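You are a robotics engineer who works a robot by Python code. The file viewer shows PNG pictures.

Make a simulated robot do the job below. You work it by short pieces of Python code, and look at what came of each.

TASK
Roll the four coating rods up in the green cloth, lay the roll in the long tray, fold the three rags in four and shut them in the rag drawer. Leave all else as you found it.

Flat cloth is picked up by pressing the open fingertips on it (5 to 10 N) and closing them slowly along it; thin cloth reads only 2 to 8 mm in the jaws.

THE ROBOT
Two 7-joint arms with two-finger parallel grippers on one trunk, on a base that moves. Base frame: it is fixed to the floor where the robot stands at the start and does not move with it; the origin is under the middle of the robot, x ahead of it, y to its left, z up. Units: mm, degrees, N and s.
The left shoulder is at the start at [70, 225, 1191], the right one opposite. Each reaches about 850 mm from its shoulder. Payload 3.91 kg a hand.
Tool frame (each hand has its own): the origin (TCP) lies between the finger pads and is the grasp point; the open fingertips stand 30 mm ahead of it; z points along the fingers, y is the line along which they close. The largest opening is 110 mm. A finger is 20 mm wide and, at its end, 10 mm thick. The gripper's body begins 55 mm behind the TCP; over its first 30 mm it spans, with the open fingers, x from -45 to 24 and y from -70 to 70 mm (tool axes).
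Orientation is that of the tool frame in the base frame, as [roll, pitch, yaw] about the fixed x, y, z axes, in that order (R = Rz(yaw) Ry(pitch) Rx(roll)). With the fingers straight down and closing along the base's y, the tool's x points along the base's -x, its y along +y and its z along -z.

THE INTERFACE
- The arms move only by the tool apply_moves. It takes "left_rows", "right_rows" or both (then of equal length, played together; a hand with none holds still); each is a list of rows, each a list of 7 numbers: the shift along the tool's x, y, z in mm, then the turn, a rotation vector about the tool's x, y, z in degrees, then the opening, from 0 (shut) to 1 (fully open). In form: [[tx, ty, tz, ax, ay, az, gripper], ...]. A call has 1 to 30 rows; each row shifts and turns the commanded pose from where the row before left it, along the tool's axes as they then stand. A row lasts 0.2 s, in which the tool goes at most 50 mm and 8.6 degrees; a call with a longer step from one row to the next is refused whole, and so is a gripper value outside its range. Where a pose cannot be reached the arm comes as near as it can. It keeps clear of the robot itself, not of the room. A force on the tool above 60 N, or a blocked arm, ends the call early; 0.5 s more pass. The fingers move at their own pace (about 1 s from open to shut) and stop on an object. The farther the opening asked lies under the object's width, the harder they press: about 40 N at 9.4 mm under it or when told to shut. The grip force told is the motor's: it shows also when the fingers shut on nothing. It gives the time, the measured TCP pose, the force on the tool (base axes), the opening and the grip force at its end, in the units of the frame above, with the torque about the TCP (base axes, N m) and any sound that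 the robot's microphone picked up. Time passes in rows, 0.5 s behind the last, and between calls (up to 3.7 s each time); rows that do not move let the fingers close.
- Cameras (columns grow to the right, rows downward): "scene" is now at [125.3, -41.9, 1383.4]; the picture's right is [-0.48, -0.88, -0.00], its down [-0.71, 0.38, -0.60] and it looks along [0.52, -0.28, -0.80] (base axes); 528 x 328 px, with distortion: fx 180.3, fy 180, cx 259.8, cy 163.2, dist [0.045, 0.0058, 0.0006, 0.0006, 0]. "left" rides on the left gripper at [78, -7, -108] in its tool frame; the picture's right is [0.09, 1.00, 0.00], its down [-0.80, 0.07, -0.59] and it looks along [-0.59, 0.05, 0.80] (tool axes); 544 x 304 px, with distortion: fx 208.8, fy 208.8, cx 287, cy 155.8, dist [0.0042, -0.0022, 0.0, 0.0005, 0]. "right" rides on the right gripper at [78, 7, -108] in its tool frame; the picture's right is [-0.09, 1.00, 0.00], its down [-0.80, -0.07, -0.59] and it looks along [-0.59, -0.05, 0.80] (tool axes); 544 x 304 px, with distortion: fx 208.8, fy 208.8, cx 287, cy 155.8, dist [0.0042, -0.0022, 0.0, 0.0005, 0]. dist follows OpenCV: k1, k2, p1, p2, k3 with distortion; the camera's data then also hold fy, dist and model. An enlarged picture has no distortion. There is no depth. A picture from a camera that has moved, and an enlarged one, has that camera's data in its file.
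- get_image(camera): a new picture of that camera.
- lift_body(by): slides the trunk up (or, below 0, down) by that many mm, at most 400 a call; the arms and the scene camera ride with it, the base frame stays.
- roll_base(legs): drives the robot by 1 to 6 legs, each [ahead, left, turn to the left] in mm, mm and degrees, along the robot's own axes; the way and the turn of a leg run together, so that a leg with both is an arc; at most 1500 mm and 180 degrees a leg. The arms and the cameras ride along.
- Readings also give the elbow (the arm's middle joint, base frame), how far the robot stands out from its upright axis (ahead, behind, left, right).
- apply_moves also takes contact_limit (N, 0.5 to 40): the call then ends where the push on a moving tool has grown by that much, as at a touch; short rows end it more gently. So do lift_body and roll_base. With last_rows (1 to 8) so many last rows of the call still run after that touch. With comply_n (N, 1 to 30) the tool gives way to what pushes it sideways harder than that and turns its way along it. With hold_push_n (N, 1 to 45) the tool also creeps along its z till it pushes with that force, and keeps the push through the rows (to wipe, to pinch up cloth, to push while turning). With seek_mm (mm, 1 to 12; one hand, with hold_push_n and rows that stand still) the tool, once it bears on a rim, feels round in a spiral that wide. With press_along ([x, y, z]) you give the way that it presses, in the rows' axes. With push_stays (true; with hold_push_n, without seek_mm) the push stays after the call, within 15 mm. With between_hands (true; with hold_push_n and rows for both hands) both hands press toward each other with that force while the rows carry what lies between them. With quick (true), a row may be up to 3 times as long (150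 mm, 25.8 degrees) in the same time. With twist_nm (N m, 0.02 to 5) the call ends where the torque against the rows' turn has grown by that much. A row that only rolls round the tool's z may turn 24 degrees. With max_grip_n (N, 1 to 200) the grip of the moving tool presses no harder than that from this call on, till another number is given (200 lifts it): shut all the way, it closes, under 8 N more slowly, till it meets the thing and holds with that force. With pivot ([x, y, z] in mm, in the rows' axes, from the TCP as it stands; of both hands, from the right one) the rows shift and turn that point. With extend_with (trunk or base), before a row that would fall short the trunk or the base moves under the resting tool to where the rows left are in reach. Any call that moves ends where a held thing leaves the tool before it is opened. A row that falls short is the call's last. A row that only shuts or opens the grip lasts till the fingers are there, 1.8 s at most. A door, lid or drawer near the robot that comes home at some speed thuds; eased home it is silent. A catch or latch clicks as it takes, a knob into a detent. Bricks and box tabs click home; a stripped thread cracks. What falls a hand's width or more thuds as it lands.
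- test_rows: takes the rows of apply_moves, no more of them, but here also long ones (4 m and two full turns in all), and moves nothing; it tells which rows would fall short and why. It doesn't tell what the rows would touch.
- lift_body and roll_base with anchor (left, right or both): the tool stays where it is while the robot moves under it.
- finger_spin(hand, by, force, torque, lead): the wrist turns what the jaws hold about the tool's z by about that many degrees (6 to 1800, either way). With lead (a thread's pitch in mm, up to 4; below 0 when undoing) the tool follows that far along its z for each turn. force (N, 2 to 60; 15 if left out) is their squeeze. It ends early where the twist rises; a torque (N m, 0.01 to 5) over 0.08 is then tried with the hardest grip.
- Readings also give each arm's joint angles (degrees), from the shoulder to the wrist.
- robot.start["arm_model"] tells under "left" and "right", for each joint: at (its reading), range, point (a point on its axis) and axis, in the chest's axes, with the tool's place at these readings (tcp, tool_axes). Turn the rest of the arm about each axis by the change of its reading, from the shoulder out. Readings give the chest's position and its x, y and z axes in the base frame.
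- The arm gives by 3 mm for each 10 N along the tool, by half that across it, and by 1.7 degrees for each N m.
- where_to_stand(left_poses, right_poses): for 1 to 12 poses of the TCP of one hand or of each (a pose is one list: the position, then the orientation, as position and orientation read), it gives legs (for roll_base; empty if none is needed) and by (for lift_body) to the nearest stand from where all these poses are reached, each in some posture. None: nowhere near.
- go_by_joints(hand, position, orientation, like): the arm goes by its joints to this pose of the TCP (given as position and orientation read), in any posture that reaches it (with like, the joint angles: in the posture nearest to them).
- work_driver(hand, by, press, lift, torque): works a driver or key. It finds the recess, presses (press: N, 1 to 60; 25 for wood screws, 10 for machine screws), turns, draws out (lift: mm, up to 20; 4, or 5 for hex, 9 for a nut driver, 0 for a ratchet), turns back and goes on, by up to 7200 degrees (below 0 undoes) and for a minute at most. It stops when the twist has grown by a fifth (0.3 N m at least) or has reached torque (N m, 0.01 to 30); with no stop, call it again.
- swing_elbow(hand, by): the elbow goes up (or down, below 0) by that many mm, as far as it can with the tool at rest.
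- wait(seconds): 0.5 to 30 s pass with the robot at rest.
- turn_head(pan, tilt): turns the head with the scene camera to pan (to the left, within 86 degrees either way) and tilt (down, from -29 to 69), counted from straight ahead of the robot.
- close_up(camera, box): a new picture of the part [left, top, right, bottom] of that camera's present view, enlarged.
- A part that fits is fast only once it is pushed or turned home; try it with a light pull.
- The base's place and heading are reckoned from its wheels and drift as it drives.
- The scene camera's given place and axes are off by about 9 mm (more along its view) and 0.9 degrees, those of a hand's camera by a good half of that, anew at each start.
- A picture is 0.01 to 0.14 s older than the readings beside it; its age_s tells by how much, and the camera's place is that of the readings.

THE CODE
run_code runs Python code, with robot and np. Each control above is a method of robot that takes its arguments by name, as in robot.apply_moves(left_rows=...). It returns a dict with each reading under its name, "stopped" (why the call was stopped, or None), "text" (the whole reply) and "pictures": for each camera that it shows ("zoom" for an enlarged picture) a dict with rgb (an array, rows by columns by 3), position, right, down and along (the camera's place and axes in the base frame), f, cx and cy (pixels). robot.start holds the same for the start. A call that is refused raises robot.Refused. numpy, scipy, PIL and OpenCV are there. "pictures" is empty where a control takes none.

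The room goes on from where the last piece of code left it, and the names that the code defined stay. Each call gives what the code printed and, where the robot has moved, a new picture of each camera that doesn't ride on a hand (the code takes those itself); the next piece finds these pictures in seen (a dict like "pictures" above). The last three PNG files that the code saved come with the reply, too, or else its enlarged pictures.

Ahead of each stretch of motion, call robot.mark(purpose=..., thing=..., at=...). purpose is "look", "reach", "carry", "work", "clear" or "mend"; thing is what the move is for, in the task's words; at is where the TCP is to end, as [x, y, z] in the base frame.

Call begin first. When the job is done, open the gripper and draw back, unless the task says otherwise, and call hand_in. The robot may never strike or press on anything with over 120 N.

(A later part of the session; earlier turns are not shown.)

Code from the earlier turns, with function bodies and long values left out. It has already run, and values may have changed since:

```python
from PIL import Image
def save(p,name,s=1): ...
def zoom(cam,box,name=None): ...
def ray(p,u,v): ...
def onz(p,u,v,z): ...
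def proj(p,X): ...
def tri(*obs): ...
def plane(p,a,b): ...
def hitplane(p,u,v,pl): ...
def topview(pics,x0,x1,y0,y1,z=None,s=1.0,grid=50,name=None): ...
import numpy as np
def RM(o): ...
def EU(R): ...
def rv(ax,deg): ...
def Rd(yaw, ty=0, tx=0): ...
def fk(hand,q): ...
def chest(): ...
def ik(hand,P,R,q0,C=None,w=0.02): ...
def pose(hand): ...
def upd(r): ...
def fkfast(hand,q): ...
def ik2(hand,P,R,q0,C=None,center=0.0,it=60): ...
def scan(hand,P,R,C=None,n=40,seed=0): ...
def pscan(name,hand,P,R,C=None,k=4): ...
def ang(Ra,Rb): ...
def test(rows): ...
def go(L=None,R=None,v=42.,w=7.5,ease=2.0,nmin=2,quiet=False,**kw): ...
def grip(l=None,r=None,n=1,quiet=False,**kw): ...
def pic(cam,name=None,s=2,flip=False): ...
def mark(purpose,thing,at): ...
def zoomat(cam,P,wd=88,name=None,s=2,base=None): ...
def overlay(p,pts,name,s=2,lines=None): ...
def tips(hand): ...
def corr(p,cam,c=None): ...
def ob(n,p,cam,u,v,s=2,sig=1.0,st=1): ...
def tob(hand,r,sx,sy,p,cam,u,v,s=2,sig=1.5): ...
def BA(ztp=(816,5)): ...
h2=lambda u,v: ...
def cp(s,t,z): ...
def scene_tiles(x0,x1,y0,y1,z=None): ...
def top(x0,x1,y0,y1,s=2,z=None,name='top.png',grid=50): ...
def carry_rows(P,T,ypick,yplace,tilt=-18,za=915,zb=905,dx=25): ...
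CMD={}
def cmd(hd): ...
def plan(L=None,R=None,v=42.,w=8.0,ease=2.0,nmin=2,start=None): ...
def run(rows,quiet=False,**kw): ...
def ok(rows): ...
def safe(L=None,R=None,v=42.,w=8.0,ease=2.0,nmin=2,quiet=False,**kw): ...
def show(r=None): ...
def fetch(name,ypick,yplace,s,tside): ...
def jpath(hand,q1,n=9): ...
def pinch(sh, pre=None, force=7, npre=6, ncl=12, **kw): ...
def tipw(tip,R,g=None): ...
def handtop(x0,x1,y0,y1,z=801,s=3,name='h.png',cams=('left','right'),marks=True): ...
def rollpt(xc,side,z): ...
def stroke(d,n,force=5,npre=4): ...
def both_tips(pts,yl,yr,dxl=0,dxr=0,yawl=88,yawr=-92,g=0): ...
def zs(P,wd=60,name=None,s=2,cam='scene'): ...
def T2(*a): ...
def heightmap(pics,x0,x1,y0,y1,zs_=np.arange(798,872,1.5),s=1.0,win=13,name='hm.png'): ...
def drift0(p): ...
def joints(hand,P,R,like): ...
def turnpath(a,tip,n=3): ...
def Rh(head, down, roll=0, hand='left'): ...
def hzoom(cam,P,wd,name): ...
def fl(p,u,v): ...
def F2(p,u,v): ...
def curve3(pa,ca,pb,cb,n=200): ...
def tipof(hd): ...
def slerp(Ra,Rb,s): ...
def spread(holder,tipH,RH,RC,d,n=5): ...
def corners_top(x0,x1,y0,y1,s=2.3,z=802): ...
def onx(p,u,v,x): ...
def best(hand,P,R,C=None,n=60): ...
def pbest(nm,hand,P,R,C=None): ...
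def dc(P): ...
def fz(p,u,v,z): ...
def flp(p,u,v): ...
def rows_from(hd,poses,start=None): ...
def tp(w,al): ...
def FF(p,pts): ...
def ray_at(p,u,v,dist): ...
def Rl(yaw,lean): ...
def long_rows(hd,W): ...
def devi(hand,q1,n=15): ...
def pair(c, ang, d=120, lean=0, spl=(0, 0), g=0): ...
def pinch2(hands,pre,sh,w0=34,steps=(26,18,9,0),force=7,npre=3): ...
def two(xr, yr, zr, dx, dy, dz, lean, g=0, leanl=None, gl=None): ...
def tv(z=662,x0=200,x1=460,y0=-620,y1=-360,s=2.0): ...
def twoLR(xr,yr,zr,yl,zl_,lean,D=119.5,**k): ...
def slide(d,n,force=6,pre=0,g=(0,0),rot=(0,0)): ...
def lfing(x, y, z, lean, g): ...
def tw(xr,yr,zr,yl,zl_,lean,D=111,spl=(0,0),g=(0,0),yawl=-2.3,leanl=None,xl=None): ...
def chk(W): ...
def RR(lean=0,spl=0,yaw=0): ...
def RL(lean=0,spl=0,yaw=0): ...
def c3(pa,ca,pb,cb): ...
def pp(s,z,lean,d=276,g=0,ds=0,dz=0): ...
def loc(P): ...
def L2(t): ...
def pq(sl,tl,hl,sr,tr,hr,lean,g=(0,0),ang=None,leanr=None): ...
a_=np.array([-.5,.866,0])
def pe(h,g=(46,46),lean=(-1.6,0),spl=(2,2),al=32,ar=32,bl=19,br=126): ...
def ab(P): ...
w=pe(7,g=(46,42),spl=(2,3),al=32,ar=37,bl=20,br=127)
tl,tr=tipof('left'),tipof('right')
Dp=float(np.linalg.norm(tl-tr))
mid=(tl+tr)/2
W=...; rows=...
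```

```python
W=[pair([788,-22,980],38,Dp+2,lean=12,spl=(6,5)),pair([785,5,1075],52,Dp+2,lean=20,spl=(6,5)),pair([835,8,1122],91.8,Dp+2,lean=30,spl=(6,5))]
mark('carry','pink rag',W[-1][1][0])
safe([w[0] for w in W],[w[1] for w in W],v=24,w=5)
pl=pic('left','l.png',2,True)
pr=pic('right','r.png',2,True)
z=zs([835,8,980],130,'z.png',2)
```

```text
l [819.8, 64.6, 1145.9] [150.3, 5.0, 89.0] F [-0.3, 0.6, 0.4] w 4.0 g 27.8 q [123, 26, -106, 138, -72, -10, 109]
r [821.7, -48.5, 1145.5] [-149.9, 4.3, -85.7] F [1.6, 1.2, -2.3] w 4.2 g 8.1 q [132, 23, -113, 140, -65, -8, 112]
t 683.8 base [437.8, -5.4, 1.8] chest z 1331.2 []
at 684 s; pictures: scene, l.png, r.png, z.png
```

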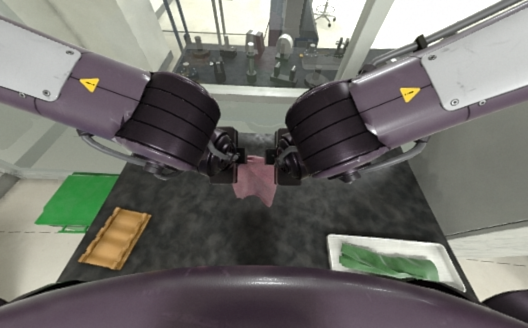

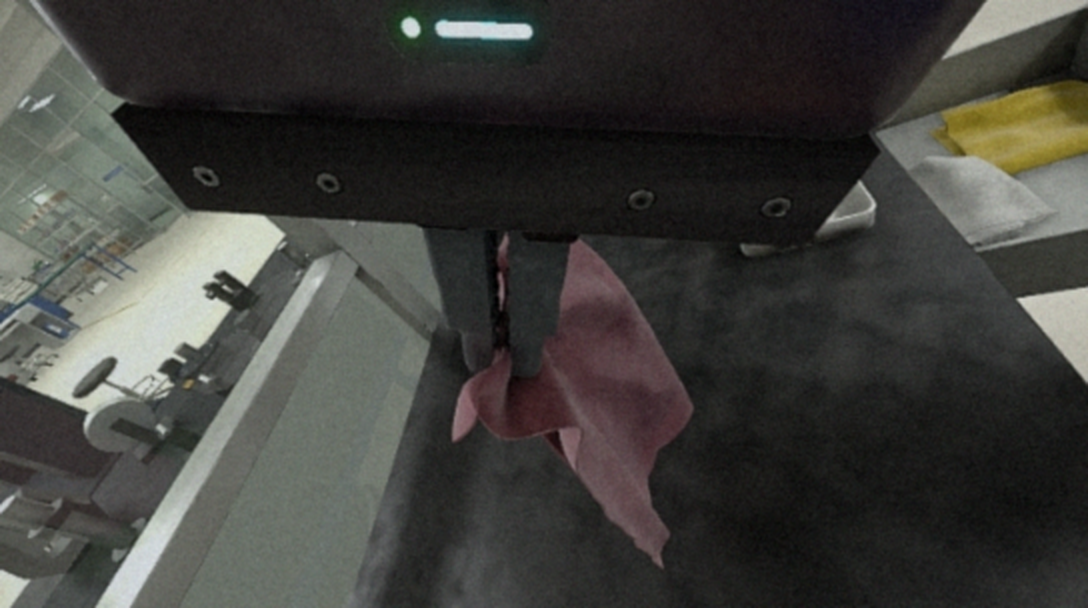

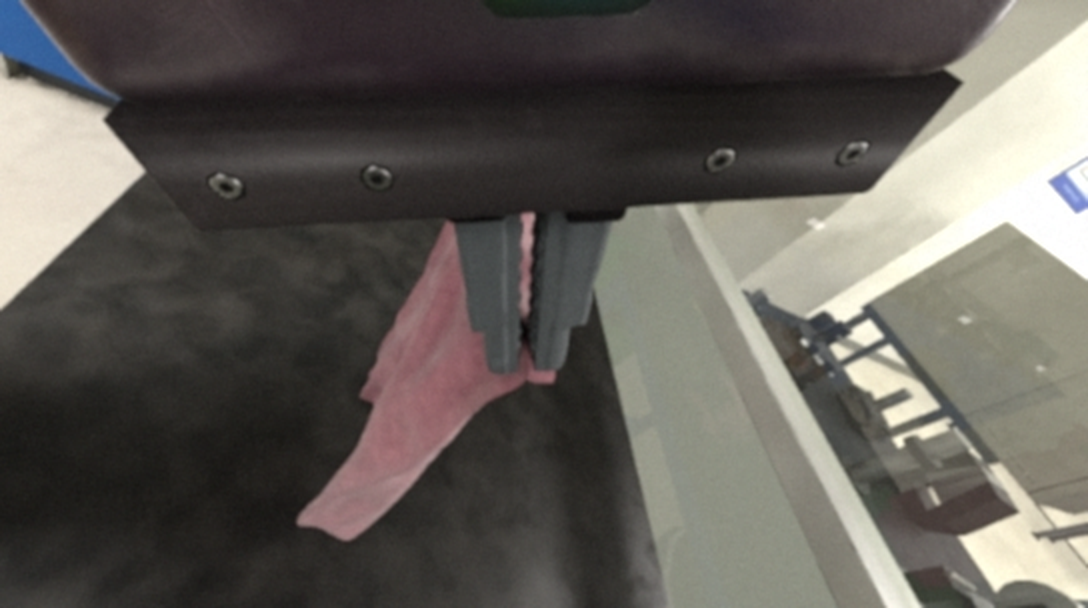

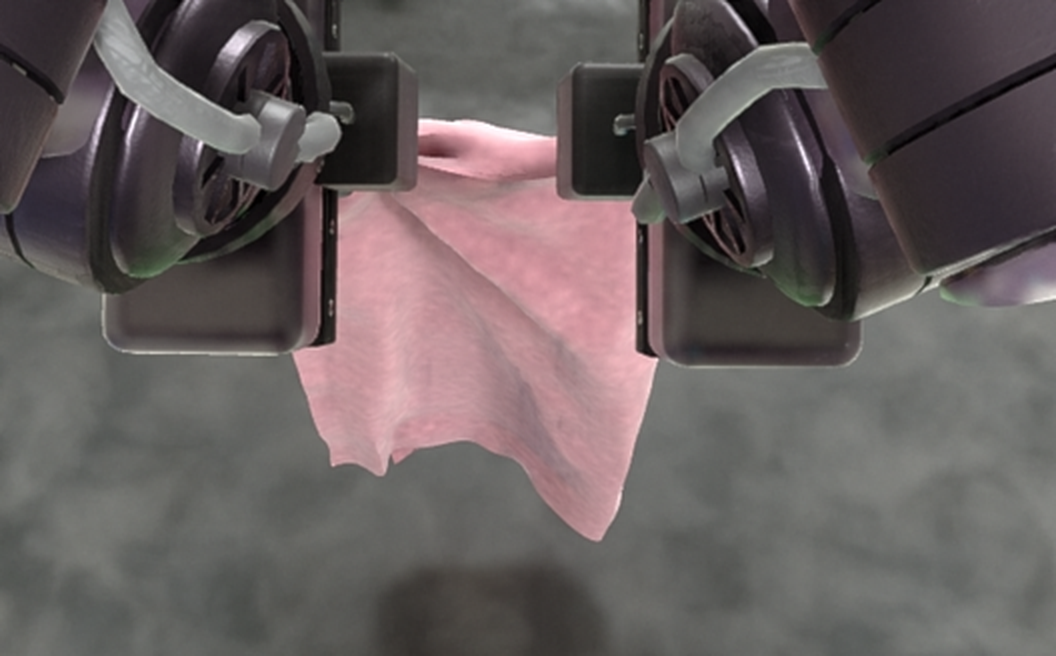

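```python
print('crease',T2(F2(pl,692,408),F2(pr,298,522)),T2(F2(pl,692,408),(z,600,540)))
print('open',T2(F2(pl,662,567),F2(pr,360,397)),T2(F2(pl,662,567),(z,382,475)),T2(F2(pl,662,567),(z,331,465)))
print('mid',T2(F2(pl,650,480),(z,460,441)))
print(tipof('left'),tipof('right'))
```

```text
crease (array([806.9, -41.1, 851.3]), [3.4, 3.4]) (array([808.9, -42.9, 844.9]), [2.5, 2.5])
open (array([843.5,  79.8, 834.5]), [11.6, 11.6]) (array([869.5,  69.4, 762.7]), [3.1, 3.1]) (array([847.2,  85.2, 840.9]), [7.3, 7.3])
mid (array([849.2,  24.6, 861.1]), [2.7, 2.7])
[ 834.6   62.1 1119.9] [ 836.6  -45.4 1119.6]
at 684 s; pictures: none, as the robot has not moved
```

```python
mark('carry','pink rag',[270,-445,1145])
r=robot.roll_base(legs=[[-48,-131,-91.8]]);upd(r);CMD.clear();show()
pl=pic('left','l.png',2,True)
pr=pic('right','r.png',2,True)
z=zs([340,-420,700],260,'z.png',2)
```

```text
l [386.9, -441.2, 1145.4] [150.3, 5.1, -2.7] F [1.1, 0.5, 1.0] w 4.0 g 26.8 q [123, 27, -106, 138, -72, -11, 109]
r [273.4, -439.8, 1145.3] [-149.9, 4.3, -177.1] F [0.3, -2.4, -0.7] w 4.2 g 8.5 q [132, 23, -113, 140, -65, -8, 112]
t 688.7 base [331.1, -58.0, -89.4] chest z 1331.2 []
at 689 s; pictures: scene, l.png, r.png, z.png
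```

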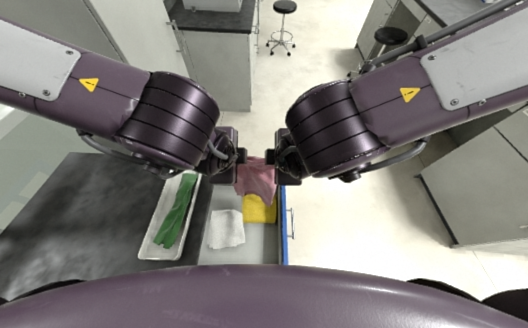

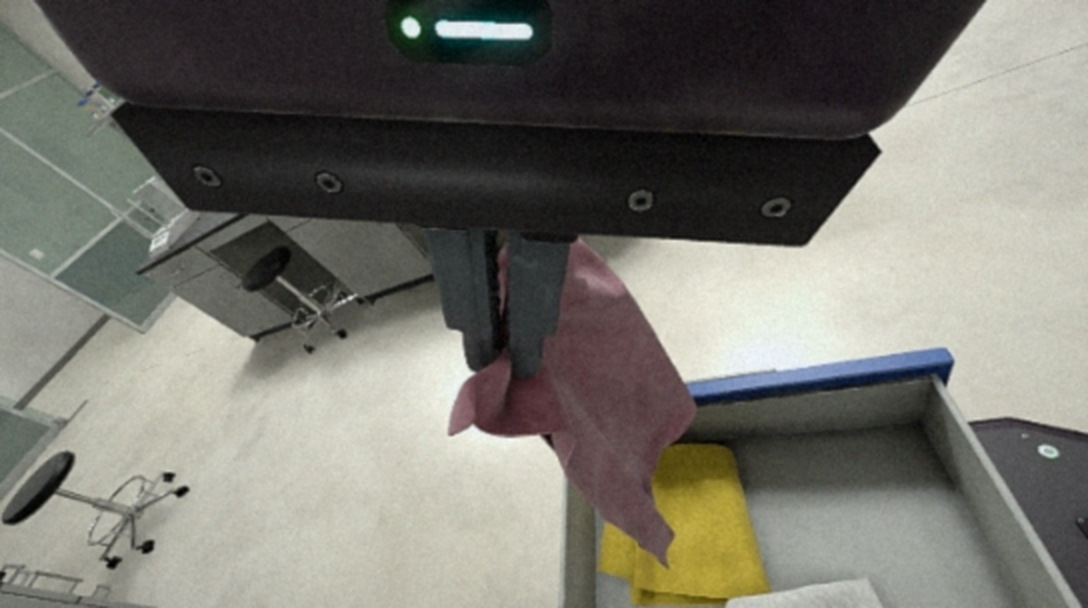

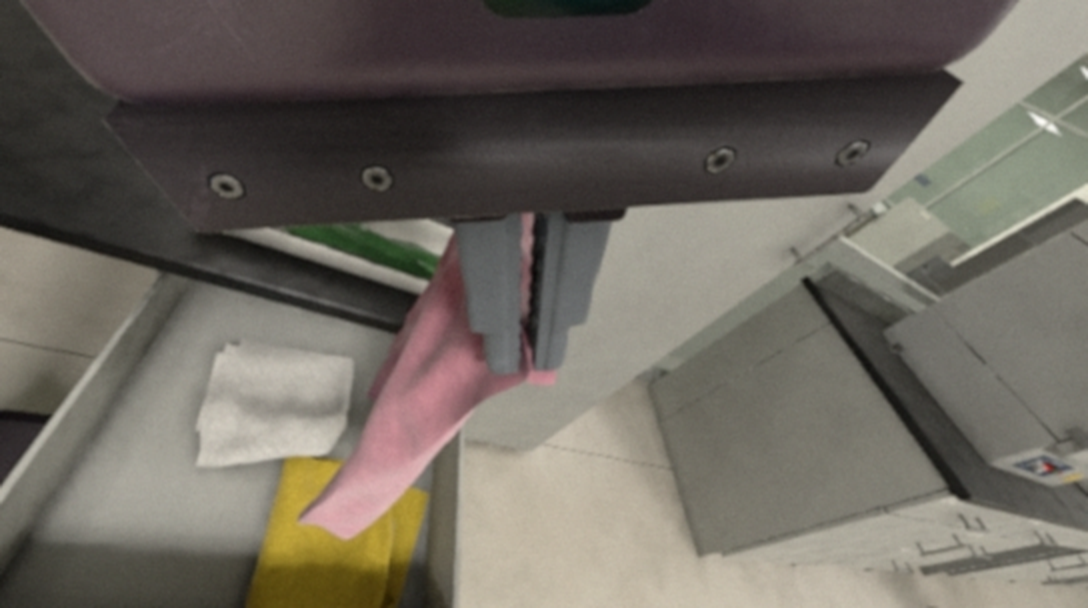

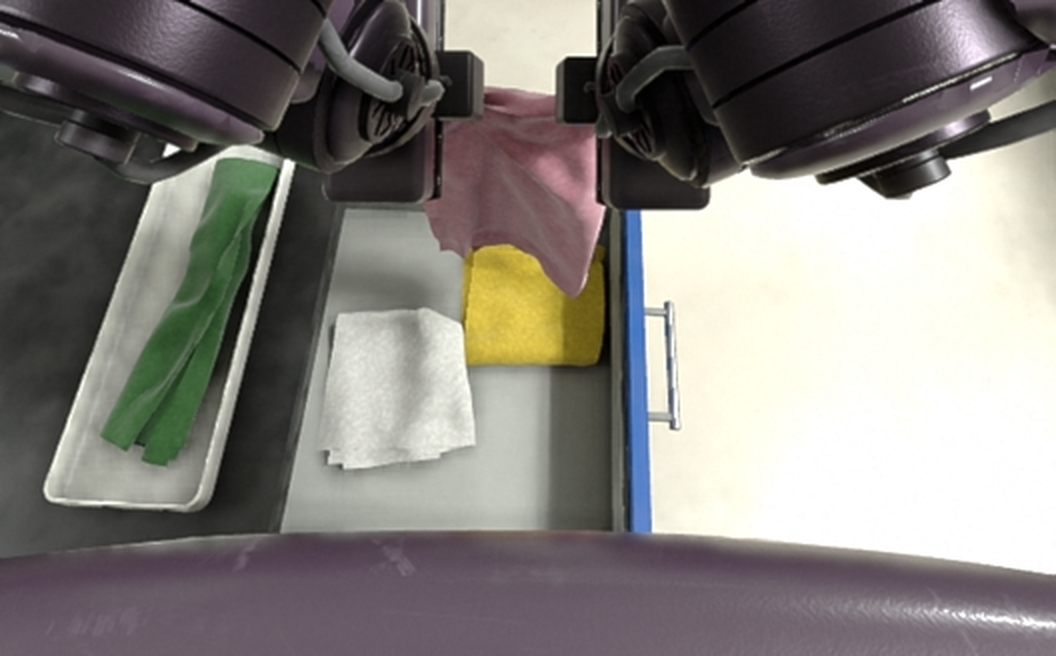

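```python
a=topview([z],180,480,-620,-180,z=662,s=1.15,grid=20);b=topview([pl],180,480,-620,-180,z=662,s=1.15,grid=20);c=topview([pr],180,480,-620,-180,z=662,s=1.15,grid=20)
Image.fromarray((255*(np.hstack([a,b,c])/255.)**.7).astype(np.uint8)).save('t.png')
print('near wall rim corner',fz(pl,935,378,750),'blue',fz(pl,946,350,770),fz(pl,951,362,770), 'floor corner',fz(pl,922,422,660))
print('scene plate',[onz(z,*h2(*q),770).round(1) for q in [(626,215),(629,525)]],[onz(z,*h2(*q),750).round(1) for q in [(621,300),(623,525)]])
print('crease',T2(F2(pl,696,408),F2(pr,302,521)),T2(F2(pl,696,408),(z,575,295)))
print('open',T2(F2(pl,668,567),F2(pr,370,397)),T2(F2(pl,668,567),(z,440,249)))
print('mid',T2(F2(pl,652,485),(z,500,245)))
print(tipof('left'),tipof('right'))
zl=hzoom('left',[340,-440,870],130,'zl.png');z2=zs([340,-440,880],75,'z.png',2)
```

```text
near wall rim corner [ 235.8 -224.4  750. ] blue [ 220.5 -211.8  770. ] [ 232.9 -214.2  770. ] floor corner [ 237.6 -226.2  660. ]
scene plate [array([ 219.9, -545.9,  770. ]), array([ 234.1, -247.7,  770. ])] [array([ 227.9, -457.4,  750. ]), array([ 237.1, -249.1,  750. ])]
crease (array([ 281. , -424.4,  848.8]), [0.5, 0.5]) (array([ 283. , -425. ,  853.6]), [0.7, 0.7])
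open (array([ 401.4, -467.6,  832. ]), [5.0, 5.0]) (array([ 407.4, -465.4,  862.8]), [0.6, 0.6])
mid (array([ 351.7, -468. ,  868.2]), [0.7, 0.7])
[ 383.9 -455.9 1119.4] [ 276.1 -454.7 1119.4]
at 689 s; pictures: t.png, zl.png, z.png
```

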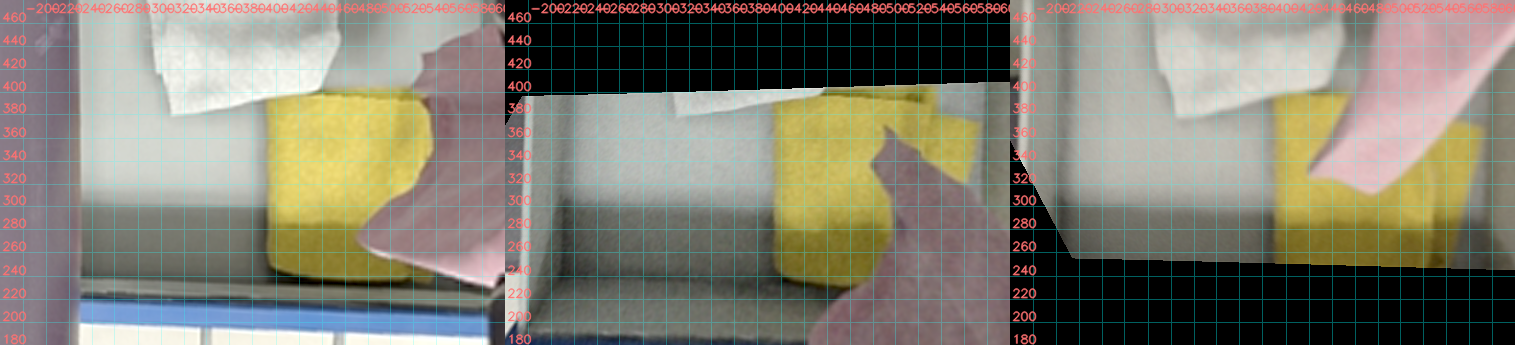

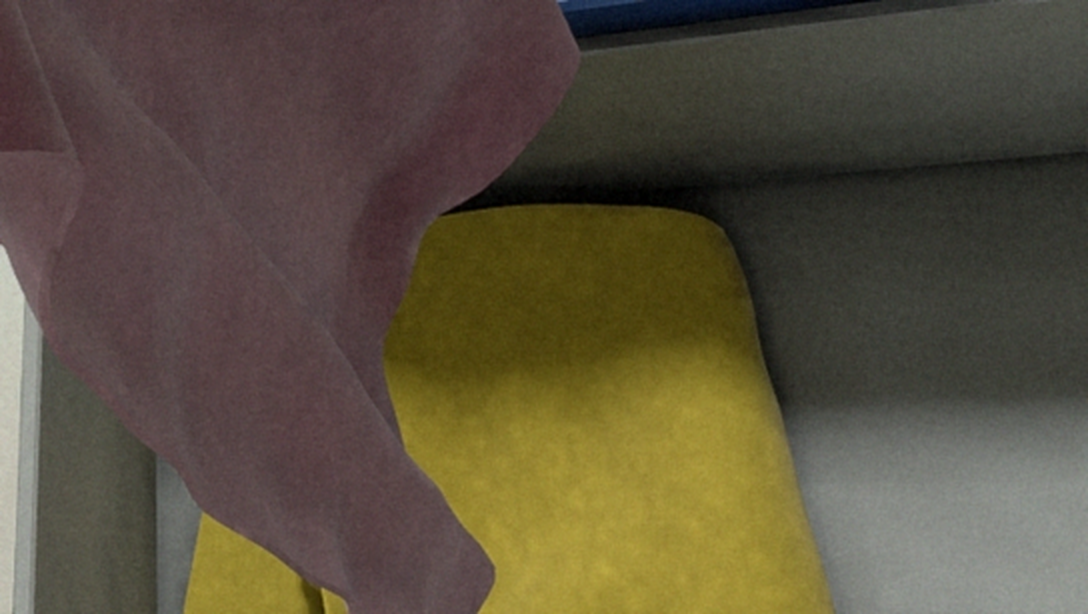

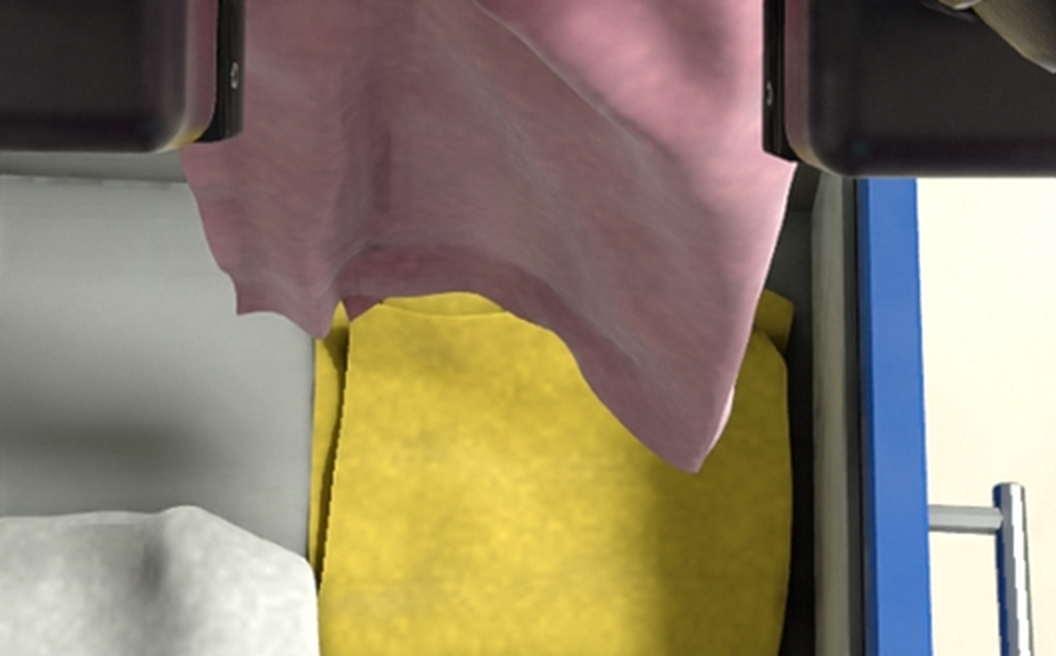

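```python
def t2(xr,yr,zr,dy,dz,lean,spl=(6,5),**k): return tw(xr,yr,zr,yr+dy,zr+dz,lean,D=108,spl=spl,**k)
W=[t2(264,-462,1000,-3,-3,26),t2(261,-464,945,-3,-6,24),t2(260,-462,919,-3,-8,23),t2(260,-420,911,-4,-8,22),t2(260,-375,906,-5,-8,19),t2(260,-338,899,-6,-8,15)]
W2=[t2(260,-300,865,-6,-8,9),t2(260,-258,822,-6,-8,2,spl=(5,3)),t2(261,-238,792,-6,-7,-5,spl=(5,2)),t2(262,-270,745,-4,-4,-15,spl=(5,0)),t2(262,-342,672,-4,0,-3,spl=(3,0))]
rows=plan([w[0] for w in W],[w[1] for w in W],v=18,w=5);print(ok(rows),len(rows['left_rows']))
chk(W[-1:]+W2)
```

```text
True 21
0 every row is in reach
1 every row is in reach
2 every row is in reach
3 every row is in reach
4 every row is in reach
5 every row is in reach
at 689 s; pictures: scene
```

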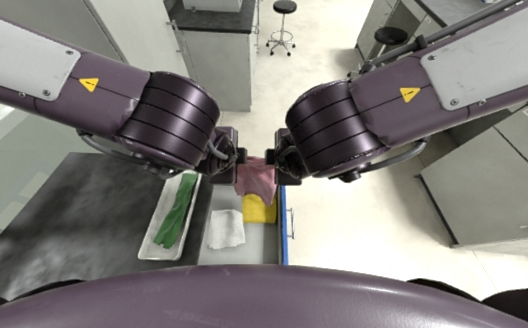

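```python
mark('carry','pink rag',W[-1][1][0])
safe([w[0] for w in W],[w[1] for w in W],v=18,w=5)
pl=pic('left','l.png',2,True)
pr=pic('right','r.png',2,True)
tv(x0=200,x1=460,y0=-560,y1=-220,s=1.8,z=663)
```

```text
l [370.3, -336.1, 920.2] [165.1, 6.0, -3.7] F [1.3, -1.1, 1.0] w 4.0 g 26.8 q [89, 13, -127, 127, -57, -38, 103]
r [256.6, -330.3, 927.5] [-165.0, 4.6, 179.0] F [0.3, -1.4, -1.3] w 4.2 g 7.6 q [88, 18, -127, 132, -62, -41, 110]
t 694.0 base [331.0, -57.9, -89.4] chest z 1331.9 []
at 694 s; pictures: scene, l.png, r.png, t.png
```

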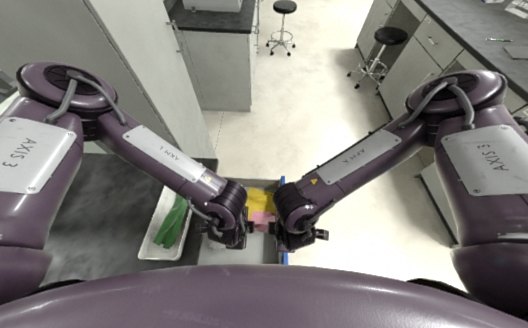

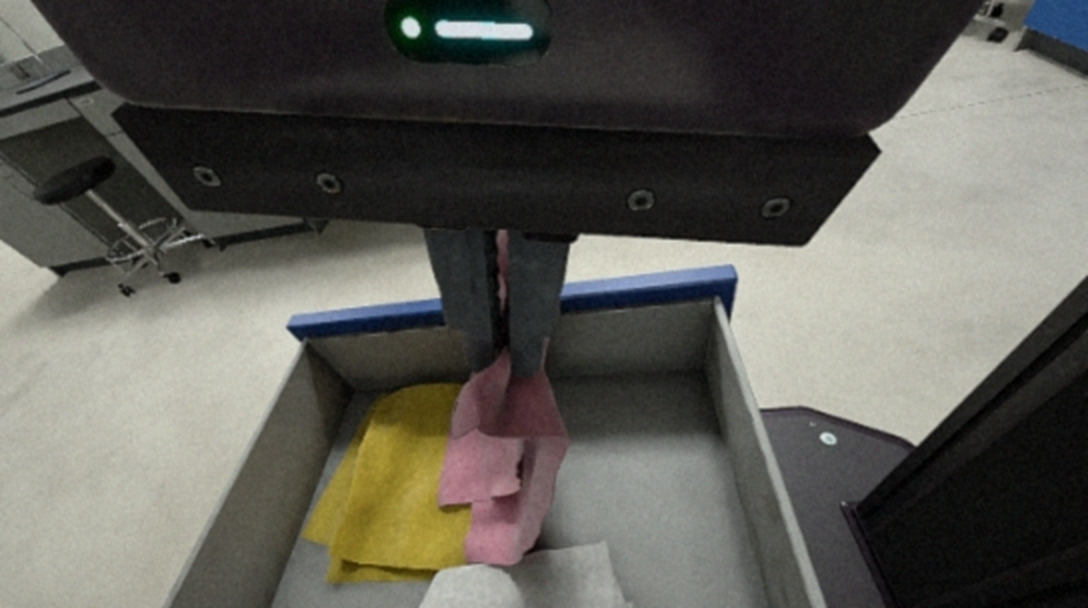

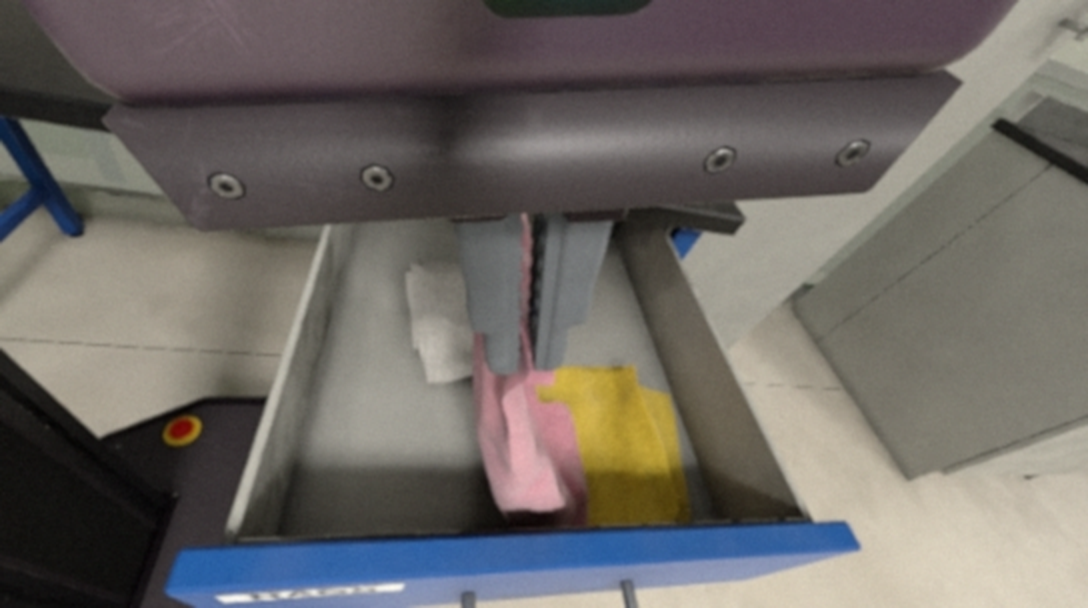

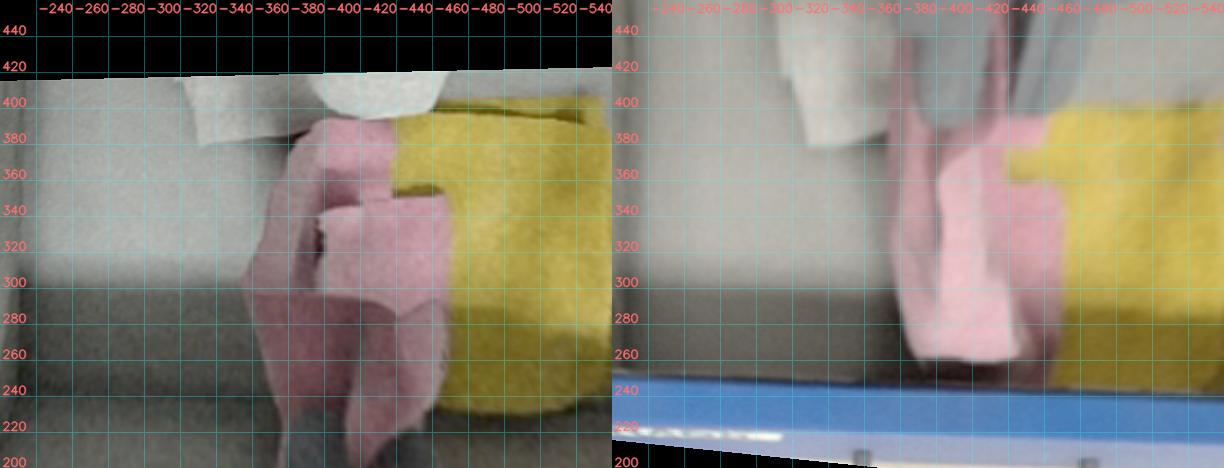

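```python
zl=hzoom('left',[340,-410,680],150,'zl.png');zr=hzoom('right',[290,-410,680],150,'zr.png')
```

```text
at 694 s; pictures: zl.png, zr.png
```

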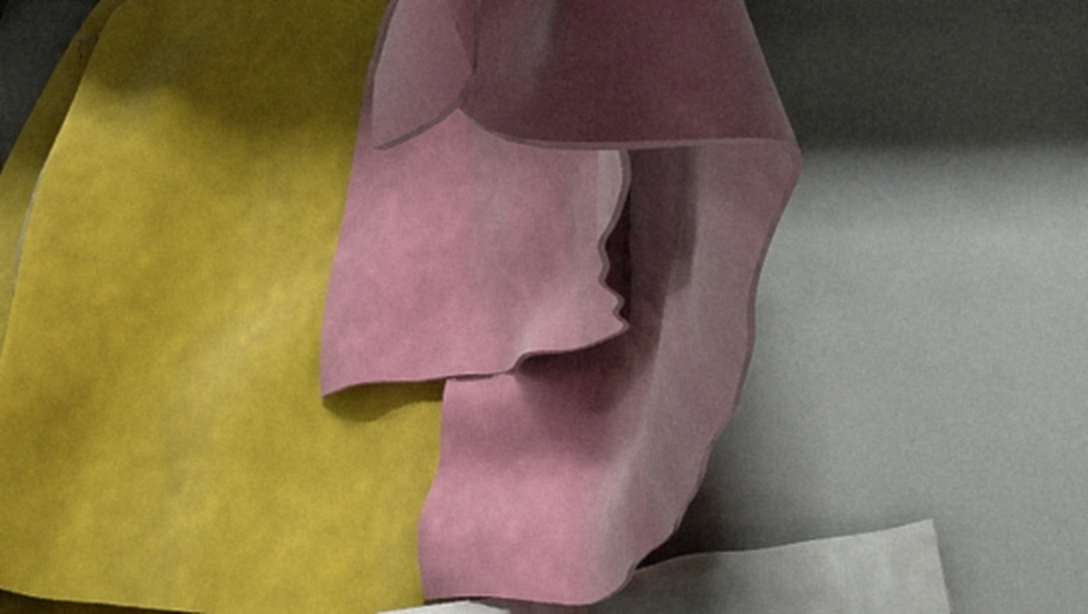

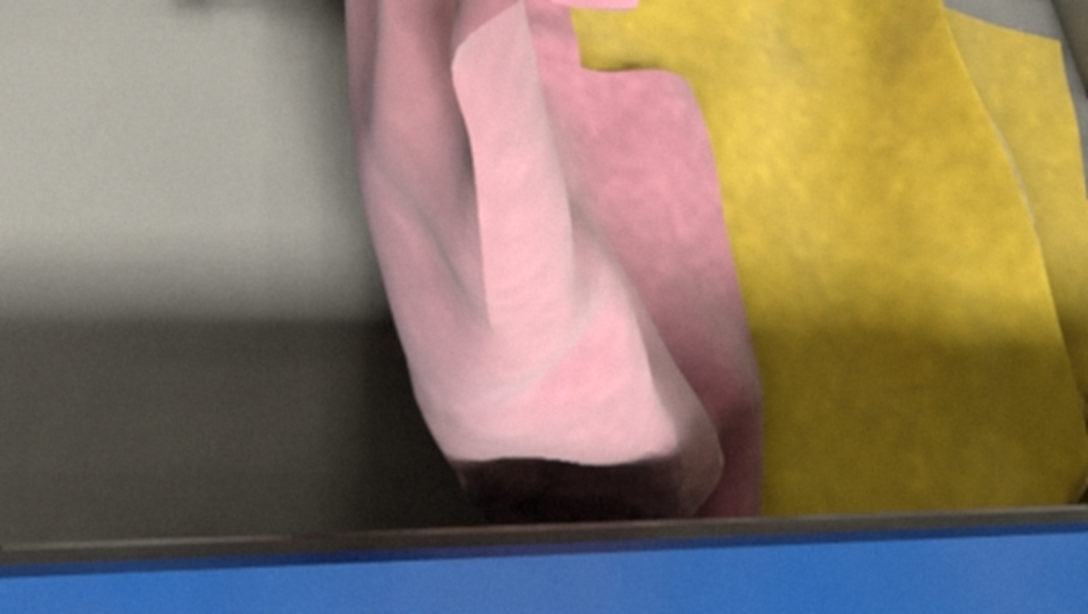

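```python
W=[t2(263,-292,892,-6,-8,10),t2(264,-268,850,-6,-8,4),t2(265,-246,808,-6,-7,-3,spl=(5,3))]
mark('work','pink rag',W[-1][1][0])
safe([w[0] for w in W],[w[1] for w in W],v=16,w=5)
pl=pic('left','l.png',2,True)
pr=pic('right','r.png',2,True)
tv(x0=200,x1=460,y0=-520,y1=-200,s=1.9,z=665)
```

```text
l [375.6, -253.8, 831.4] [-177.0, 5.0, -2.2] F [1.0, 0.4, 1.2] w 4.0 g 26.7 q [70, 17, -128, 116, -50, -32, 89]
r [262.6, -247.3, 837.9] [176.8, 3.2, 177.7] F [2.5, -0.4, -1.4] w 4.0 g 8.1 q [71, 20, -128, 119, -53, -34, 95]
t 697.1 base [331.0, -57.9, -89.4] chest z 1331.3 []
at 697 s; pictures: scene, l.png, r.png, t.png
```

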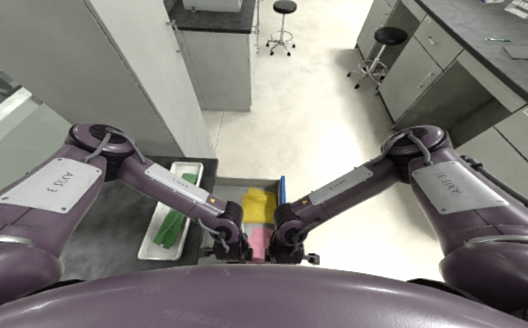

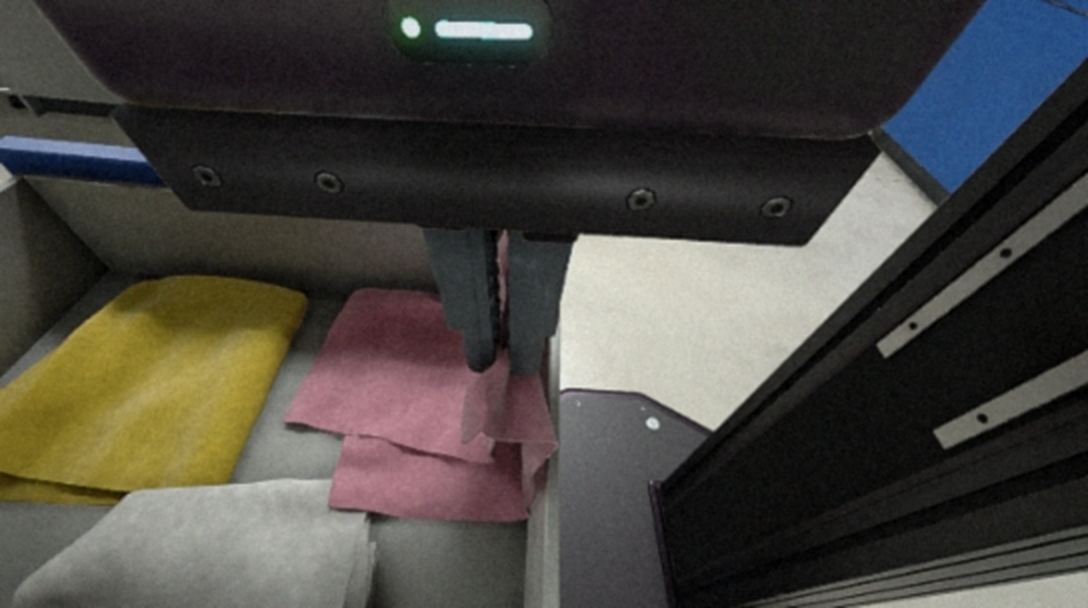

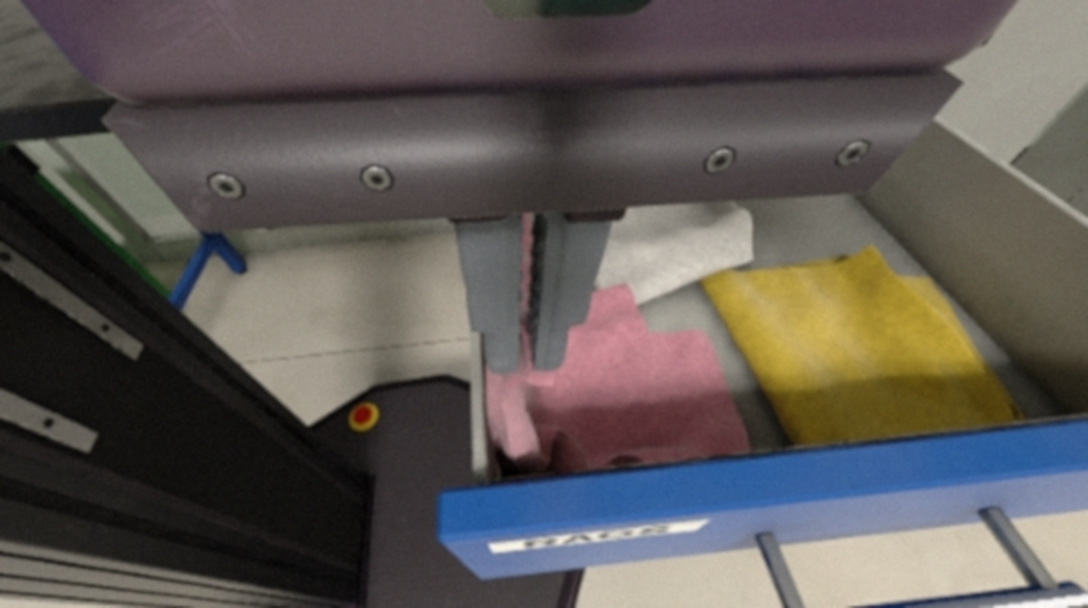

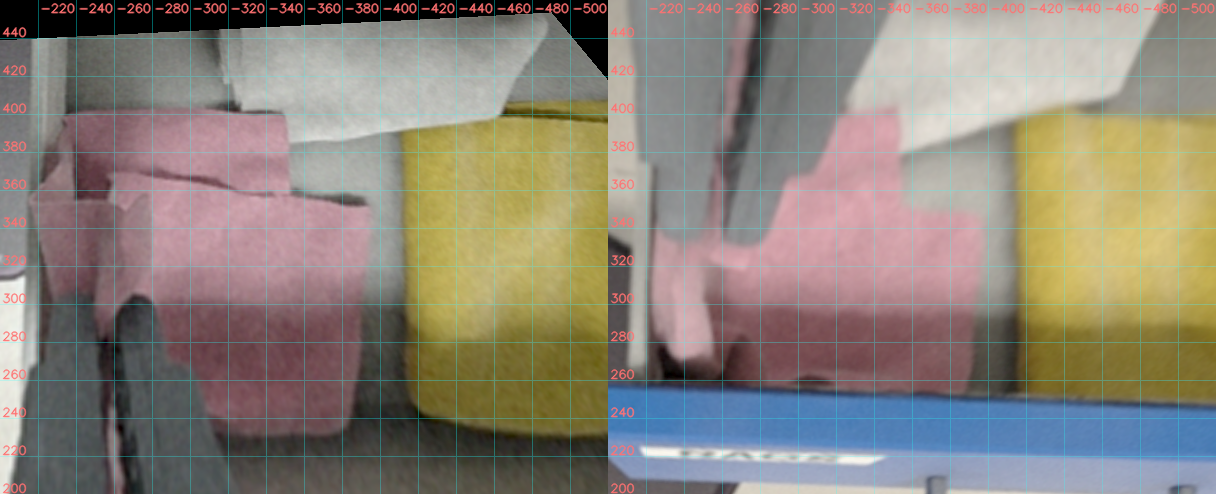

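```python
W=[t2(264,-275,852,-6,-6,4),t2(263,-315,893,-5,0,11),t2(263,-345,921,-6,6,16)]
mark('mend','pink rag',W[-1][1][0])
safe([w[0] for w in W],[w[1] for w in W],v=16,w=5)
pl=pic('left','l.png',2,True)
pr=pic('right',None,2,True)
zl=hzoom('left',[340,-360,680],150,'zl.png');zr=hzoom('right',[290,-360,680],150,'zr.png')
```

```text
l [373.6, -343.0, 955.9] [164.0, 5.7, -4.1] F [-0.3, 0.5, 0.9] w 4.0 g 26.7 q [88, 19, -118, 131, -68, -37, 105]
r [260.2, -336.9, 949.7] [-163.9, 4.9, 178.8] F [1.3, -0.1, 0.0] w 4.2 g 7.8 q [87, 21, -120, 134, -70, -40, 112]
t 699.9 base [331.0, -57.9, -89.4] chest z 1330.9 []
at 701 s; pictures: scene, l.png, zl.png, zr.png
```

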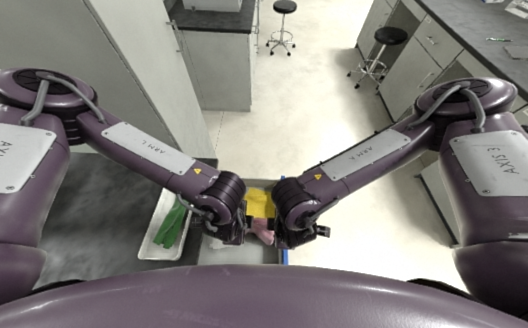

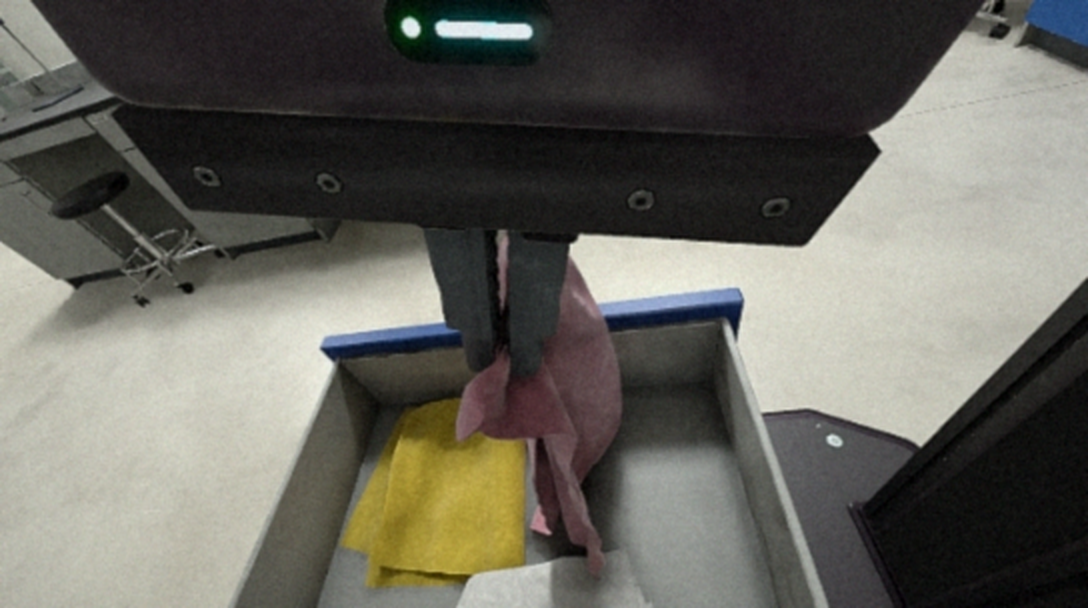

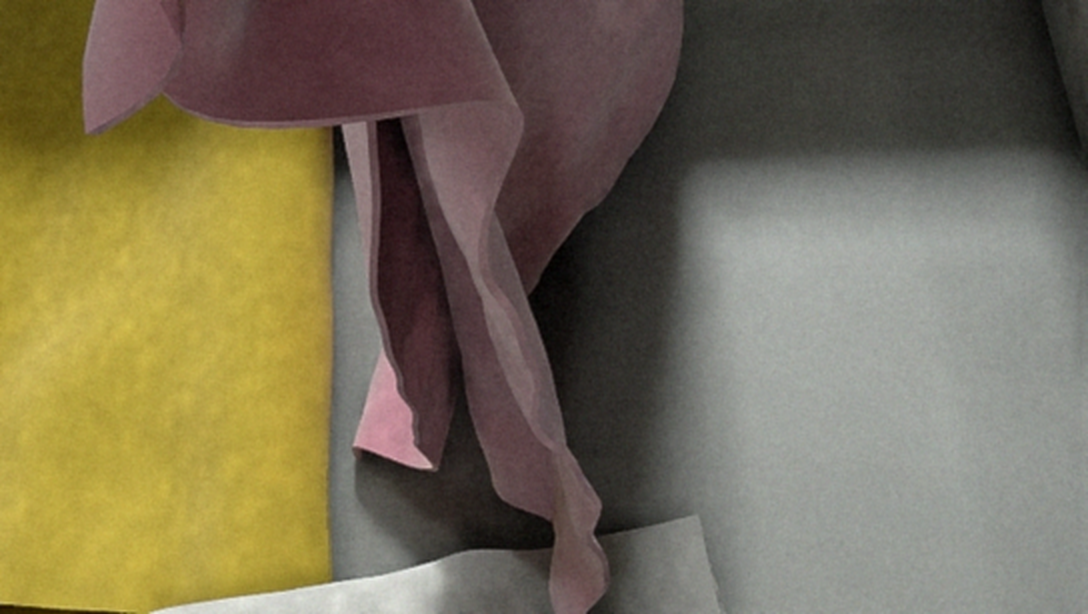

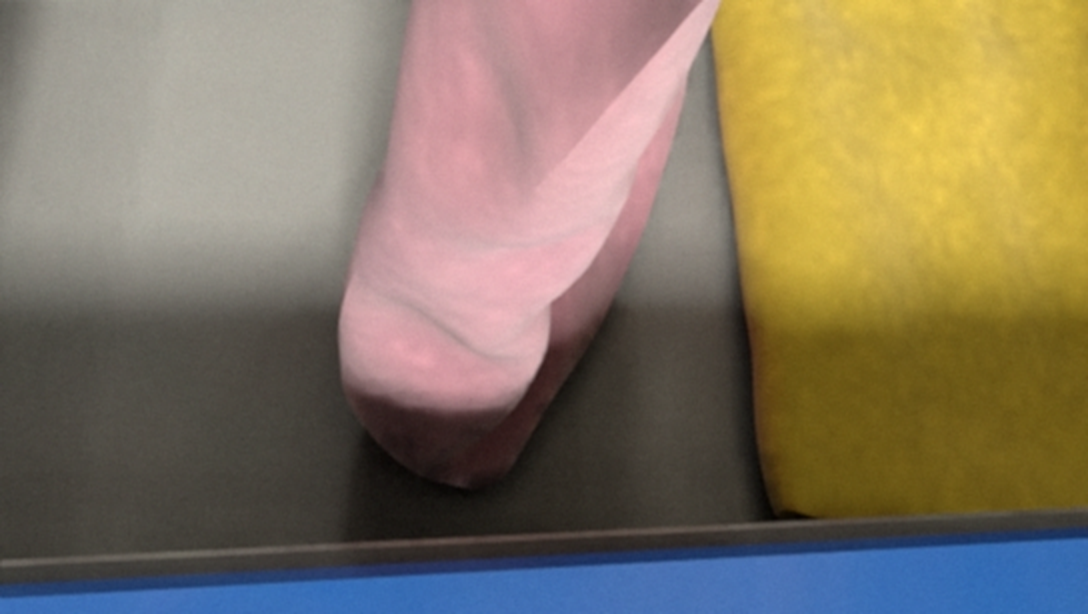

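```python
W=[t2(266,-385,958,-4,0,20),t2(269,-470,962,-3,-2,24),t2(270,-518,950,-3,-4,25),t2(270,-518,921,-3,-7,24),t2(270,-470,912,-4,-7,22),t2(270,-405,904,-5,-7,19),t2(270,-362,875,-5,-7,15),t2(270,-325,860,-5,-7,11)]
rows=plan([w[0] for w in W],[w[1] for w in W],v=18,w=5);print(ok(rows),len(rows['left_rows']))
mark('mend','pink rag',W[-1][1][0])
safe([w[0] for w in W],[w[1] for w in W],v=18,w=5)
pl=pic('left','l.png',2,True)
pr=pic('right','r.png',2,True)
tv(x0=200,x1=460,y0=-580,y1=-260,s=1.9,z=672)
```

```text
True 26
l [380.7, -324.5, 882.3] [169.0, 5.7, -3.6] F [1.1, -0.4, 0.7] w 4.0 g 26.4 q [77, 22, -123, 123, -56, -41, 89]
r [267.1, -318.7, 888.8] [-169.0, 5.0, 178.5] F [3.3, -2.6, -0.8] w 4.0 g 8.1 q [77, 22, -123, 125, -60, -43, 99]
t 706.2 base [331.0, -57.9, -89.4] chest z 1331.5 []
at 706 s; pictures: scene, l.png, r.png, t.png
```

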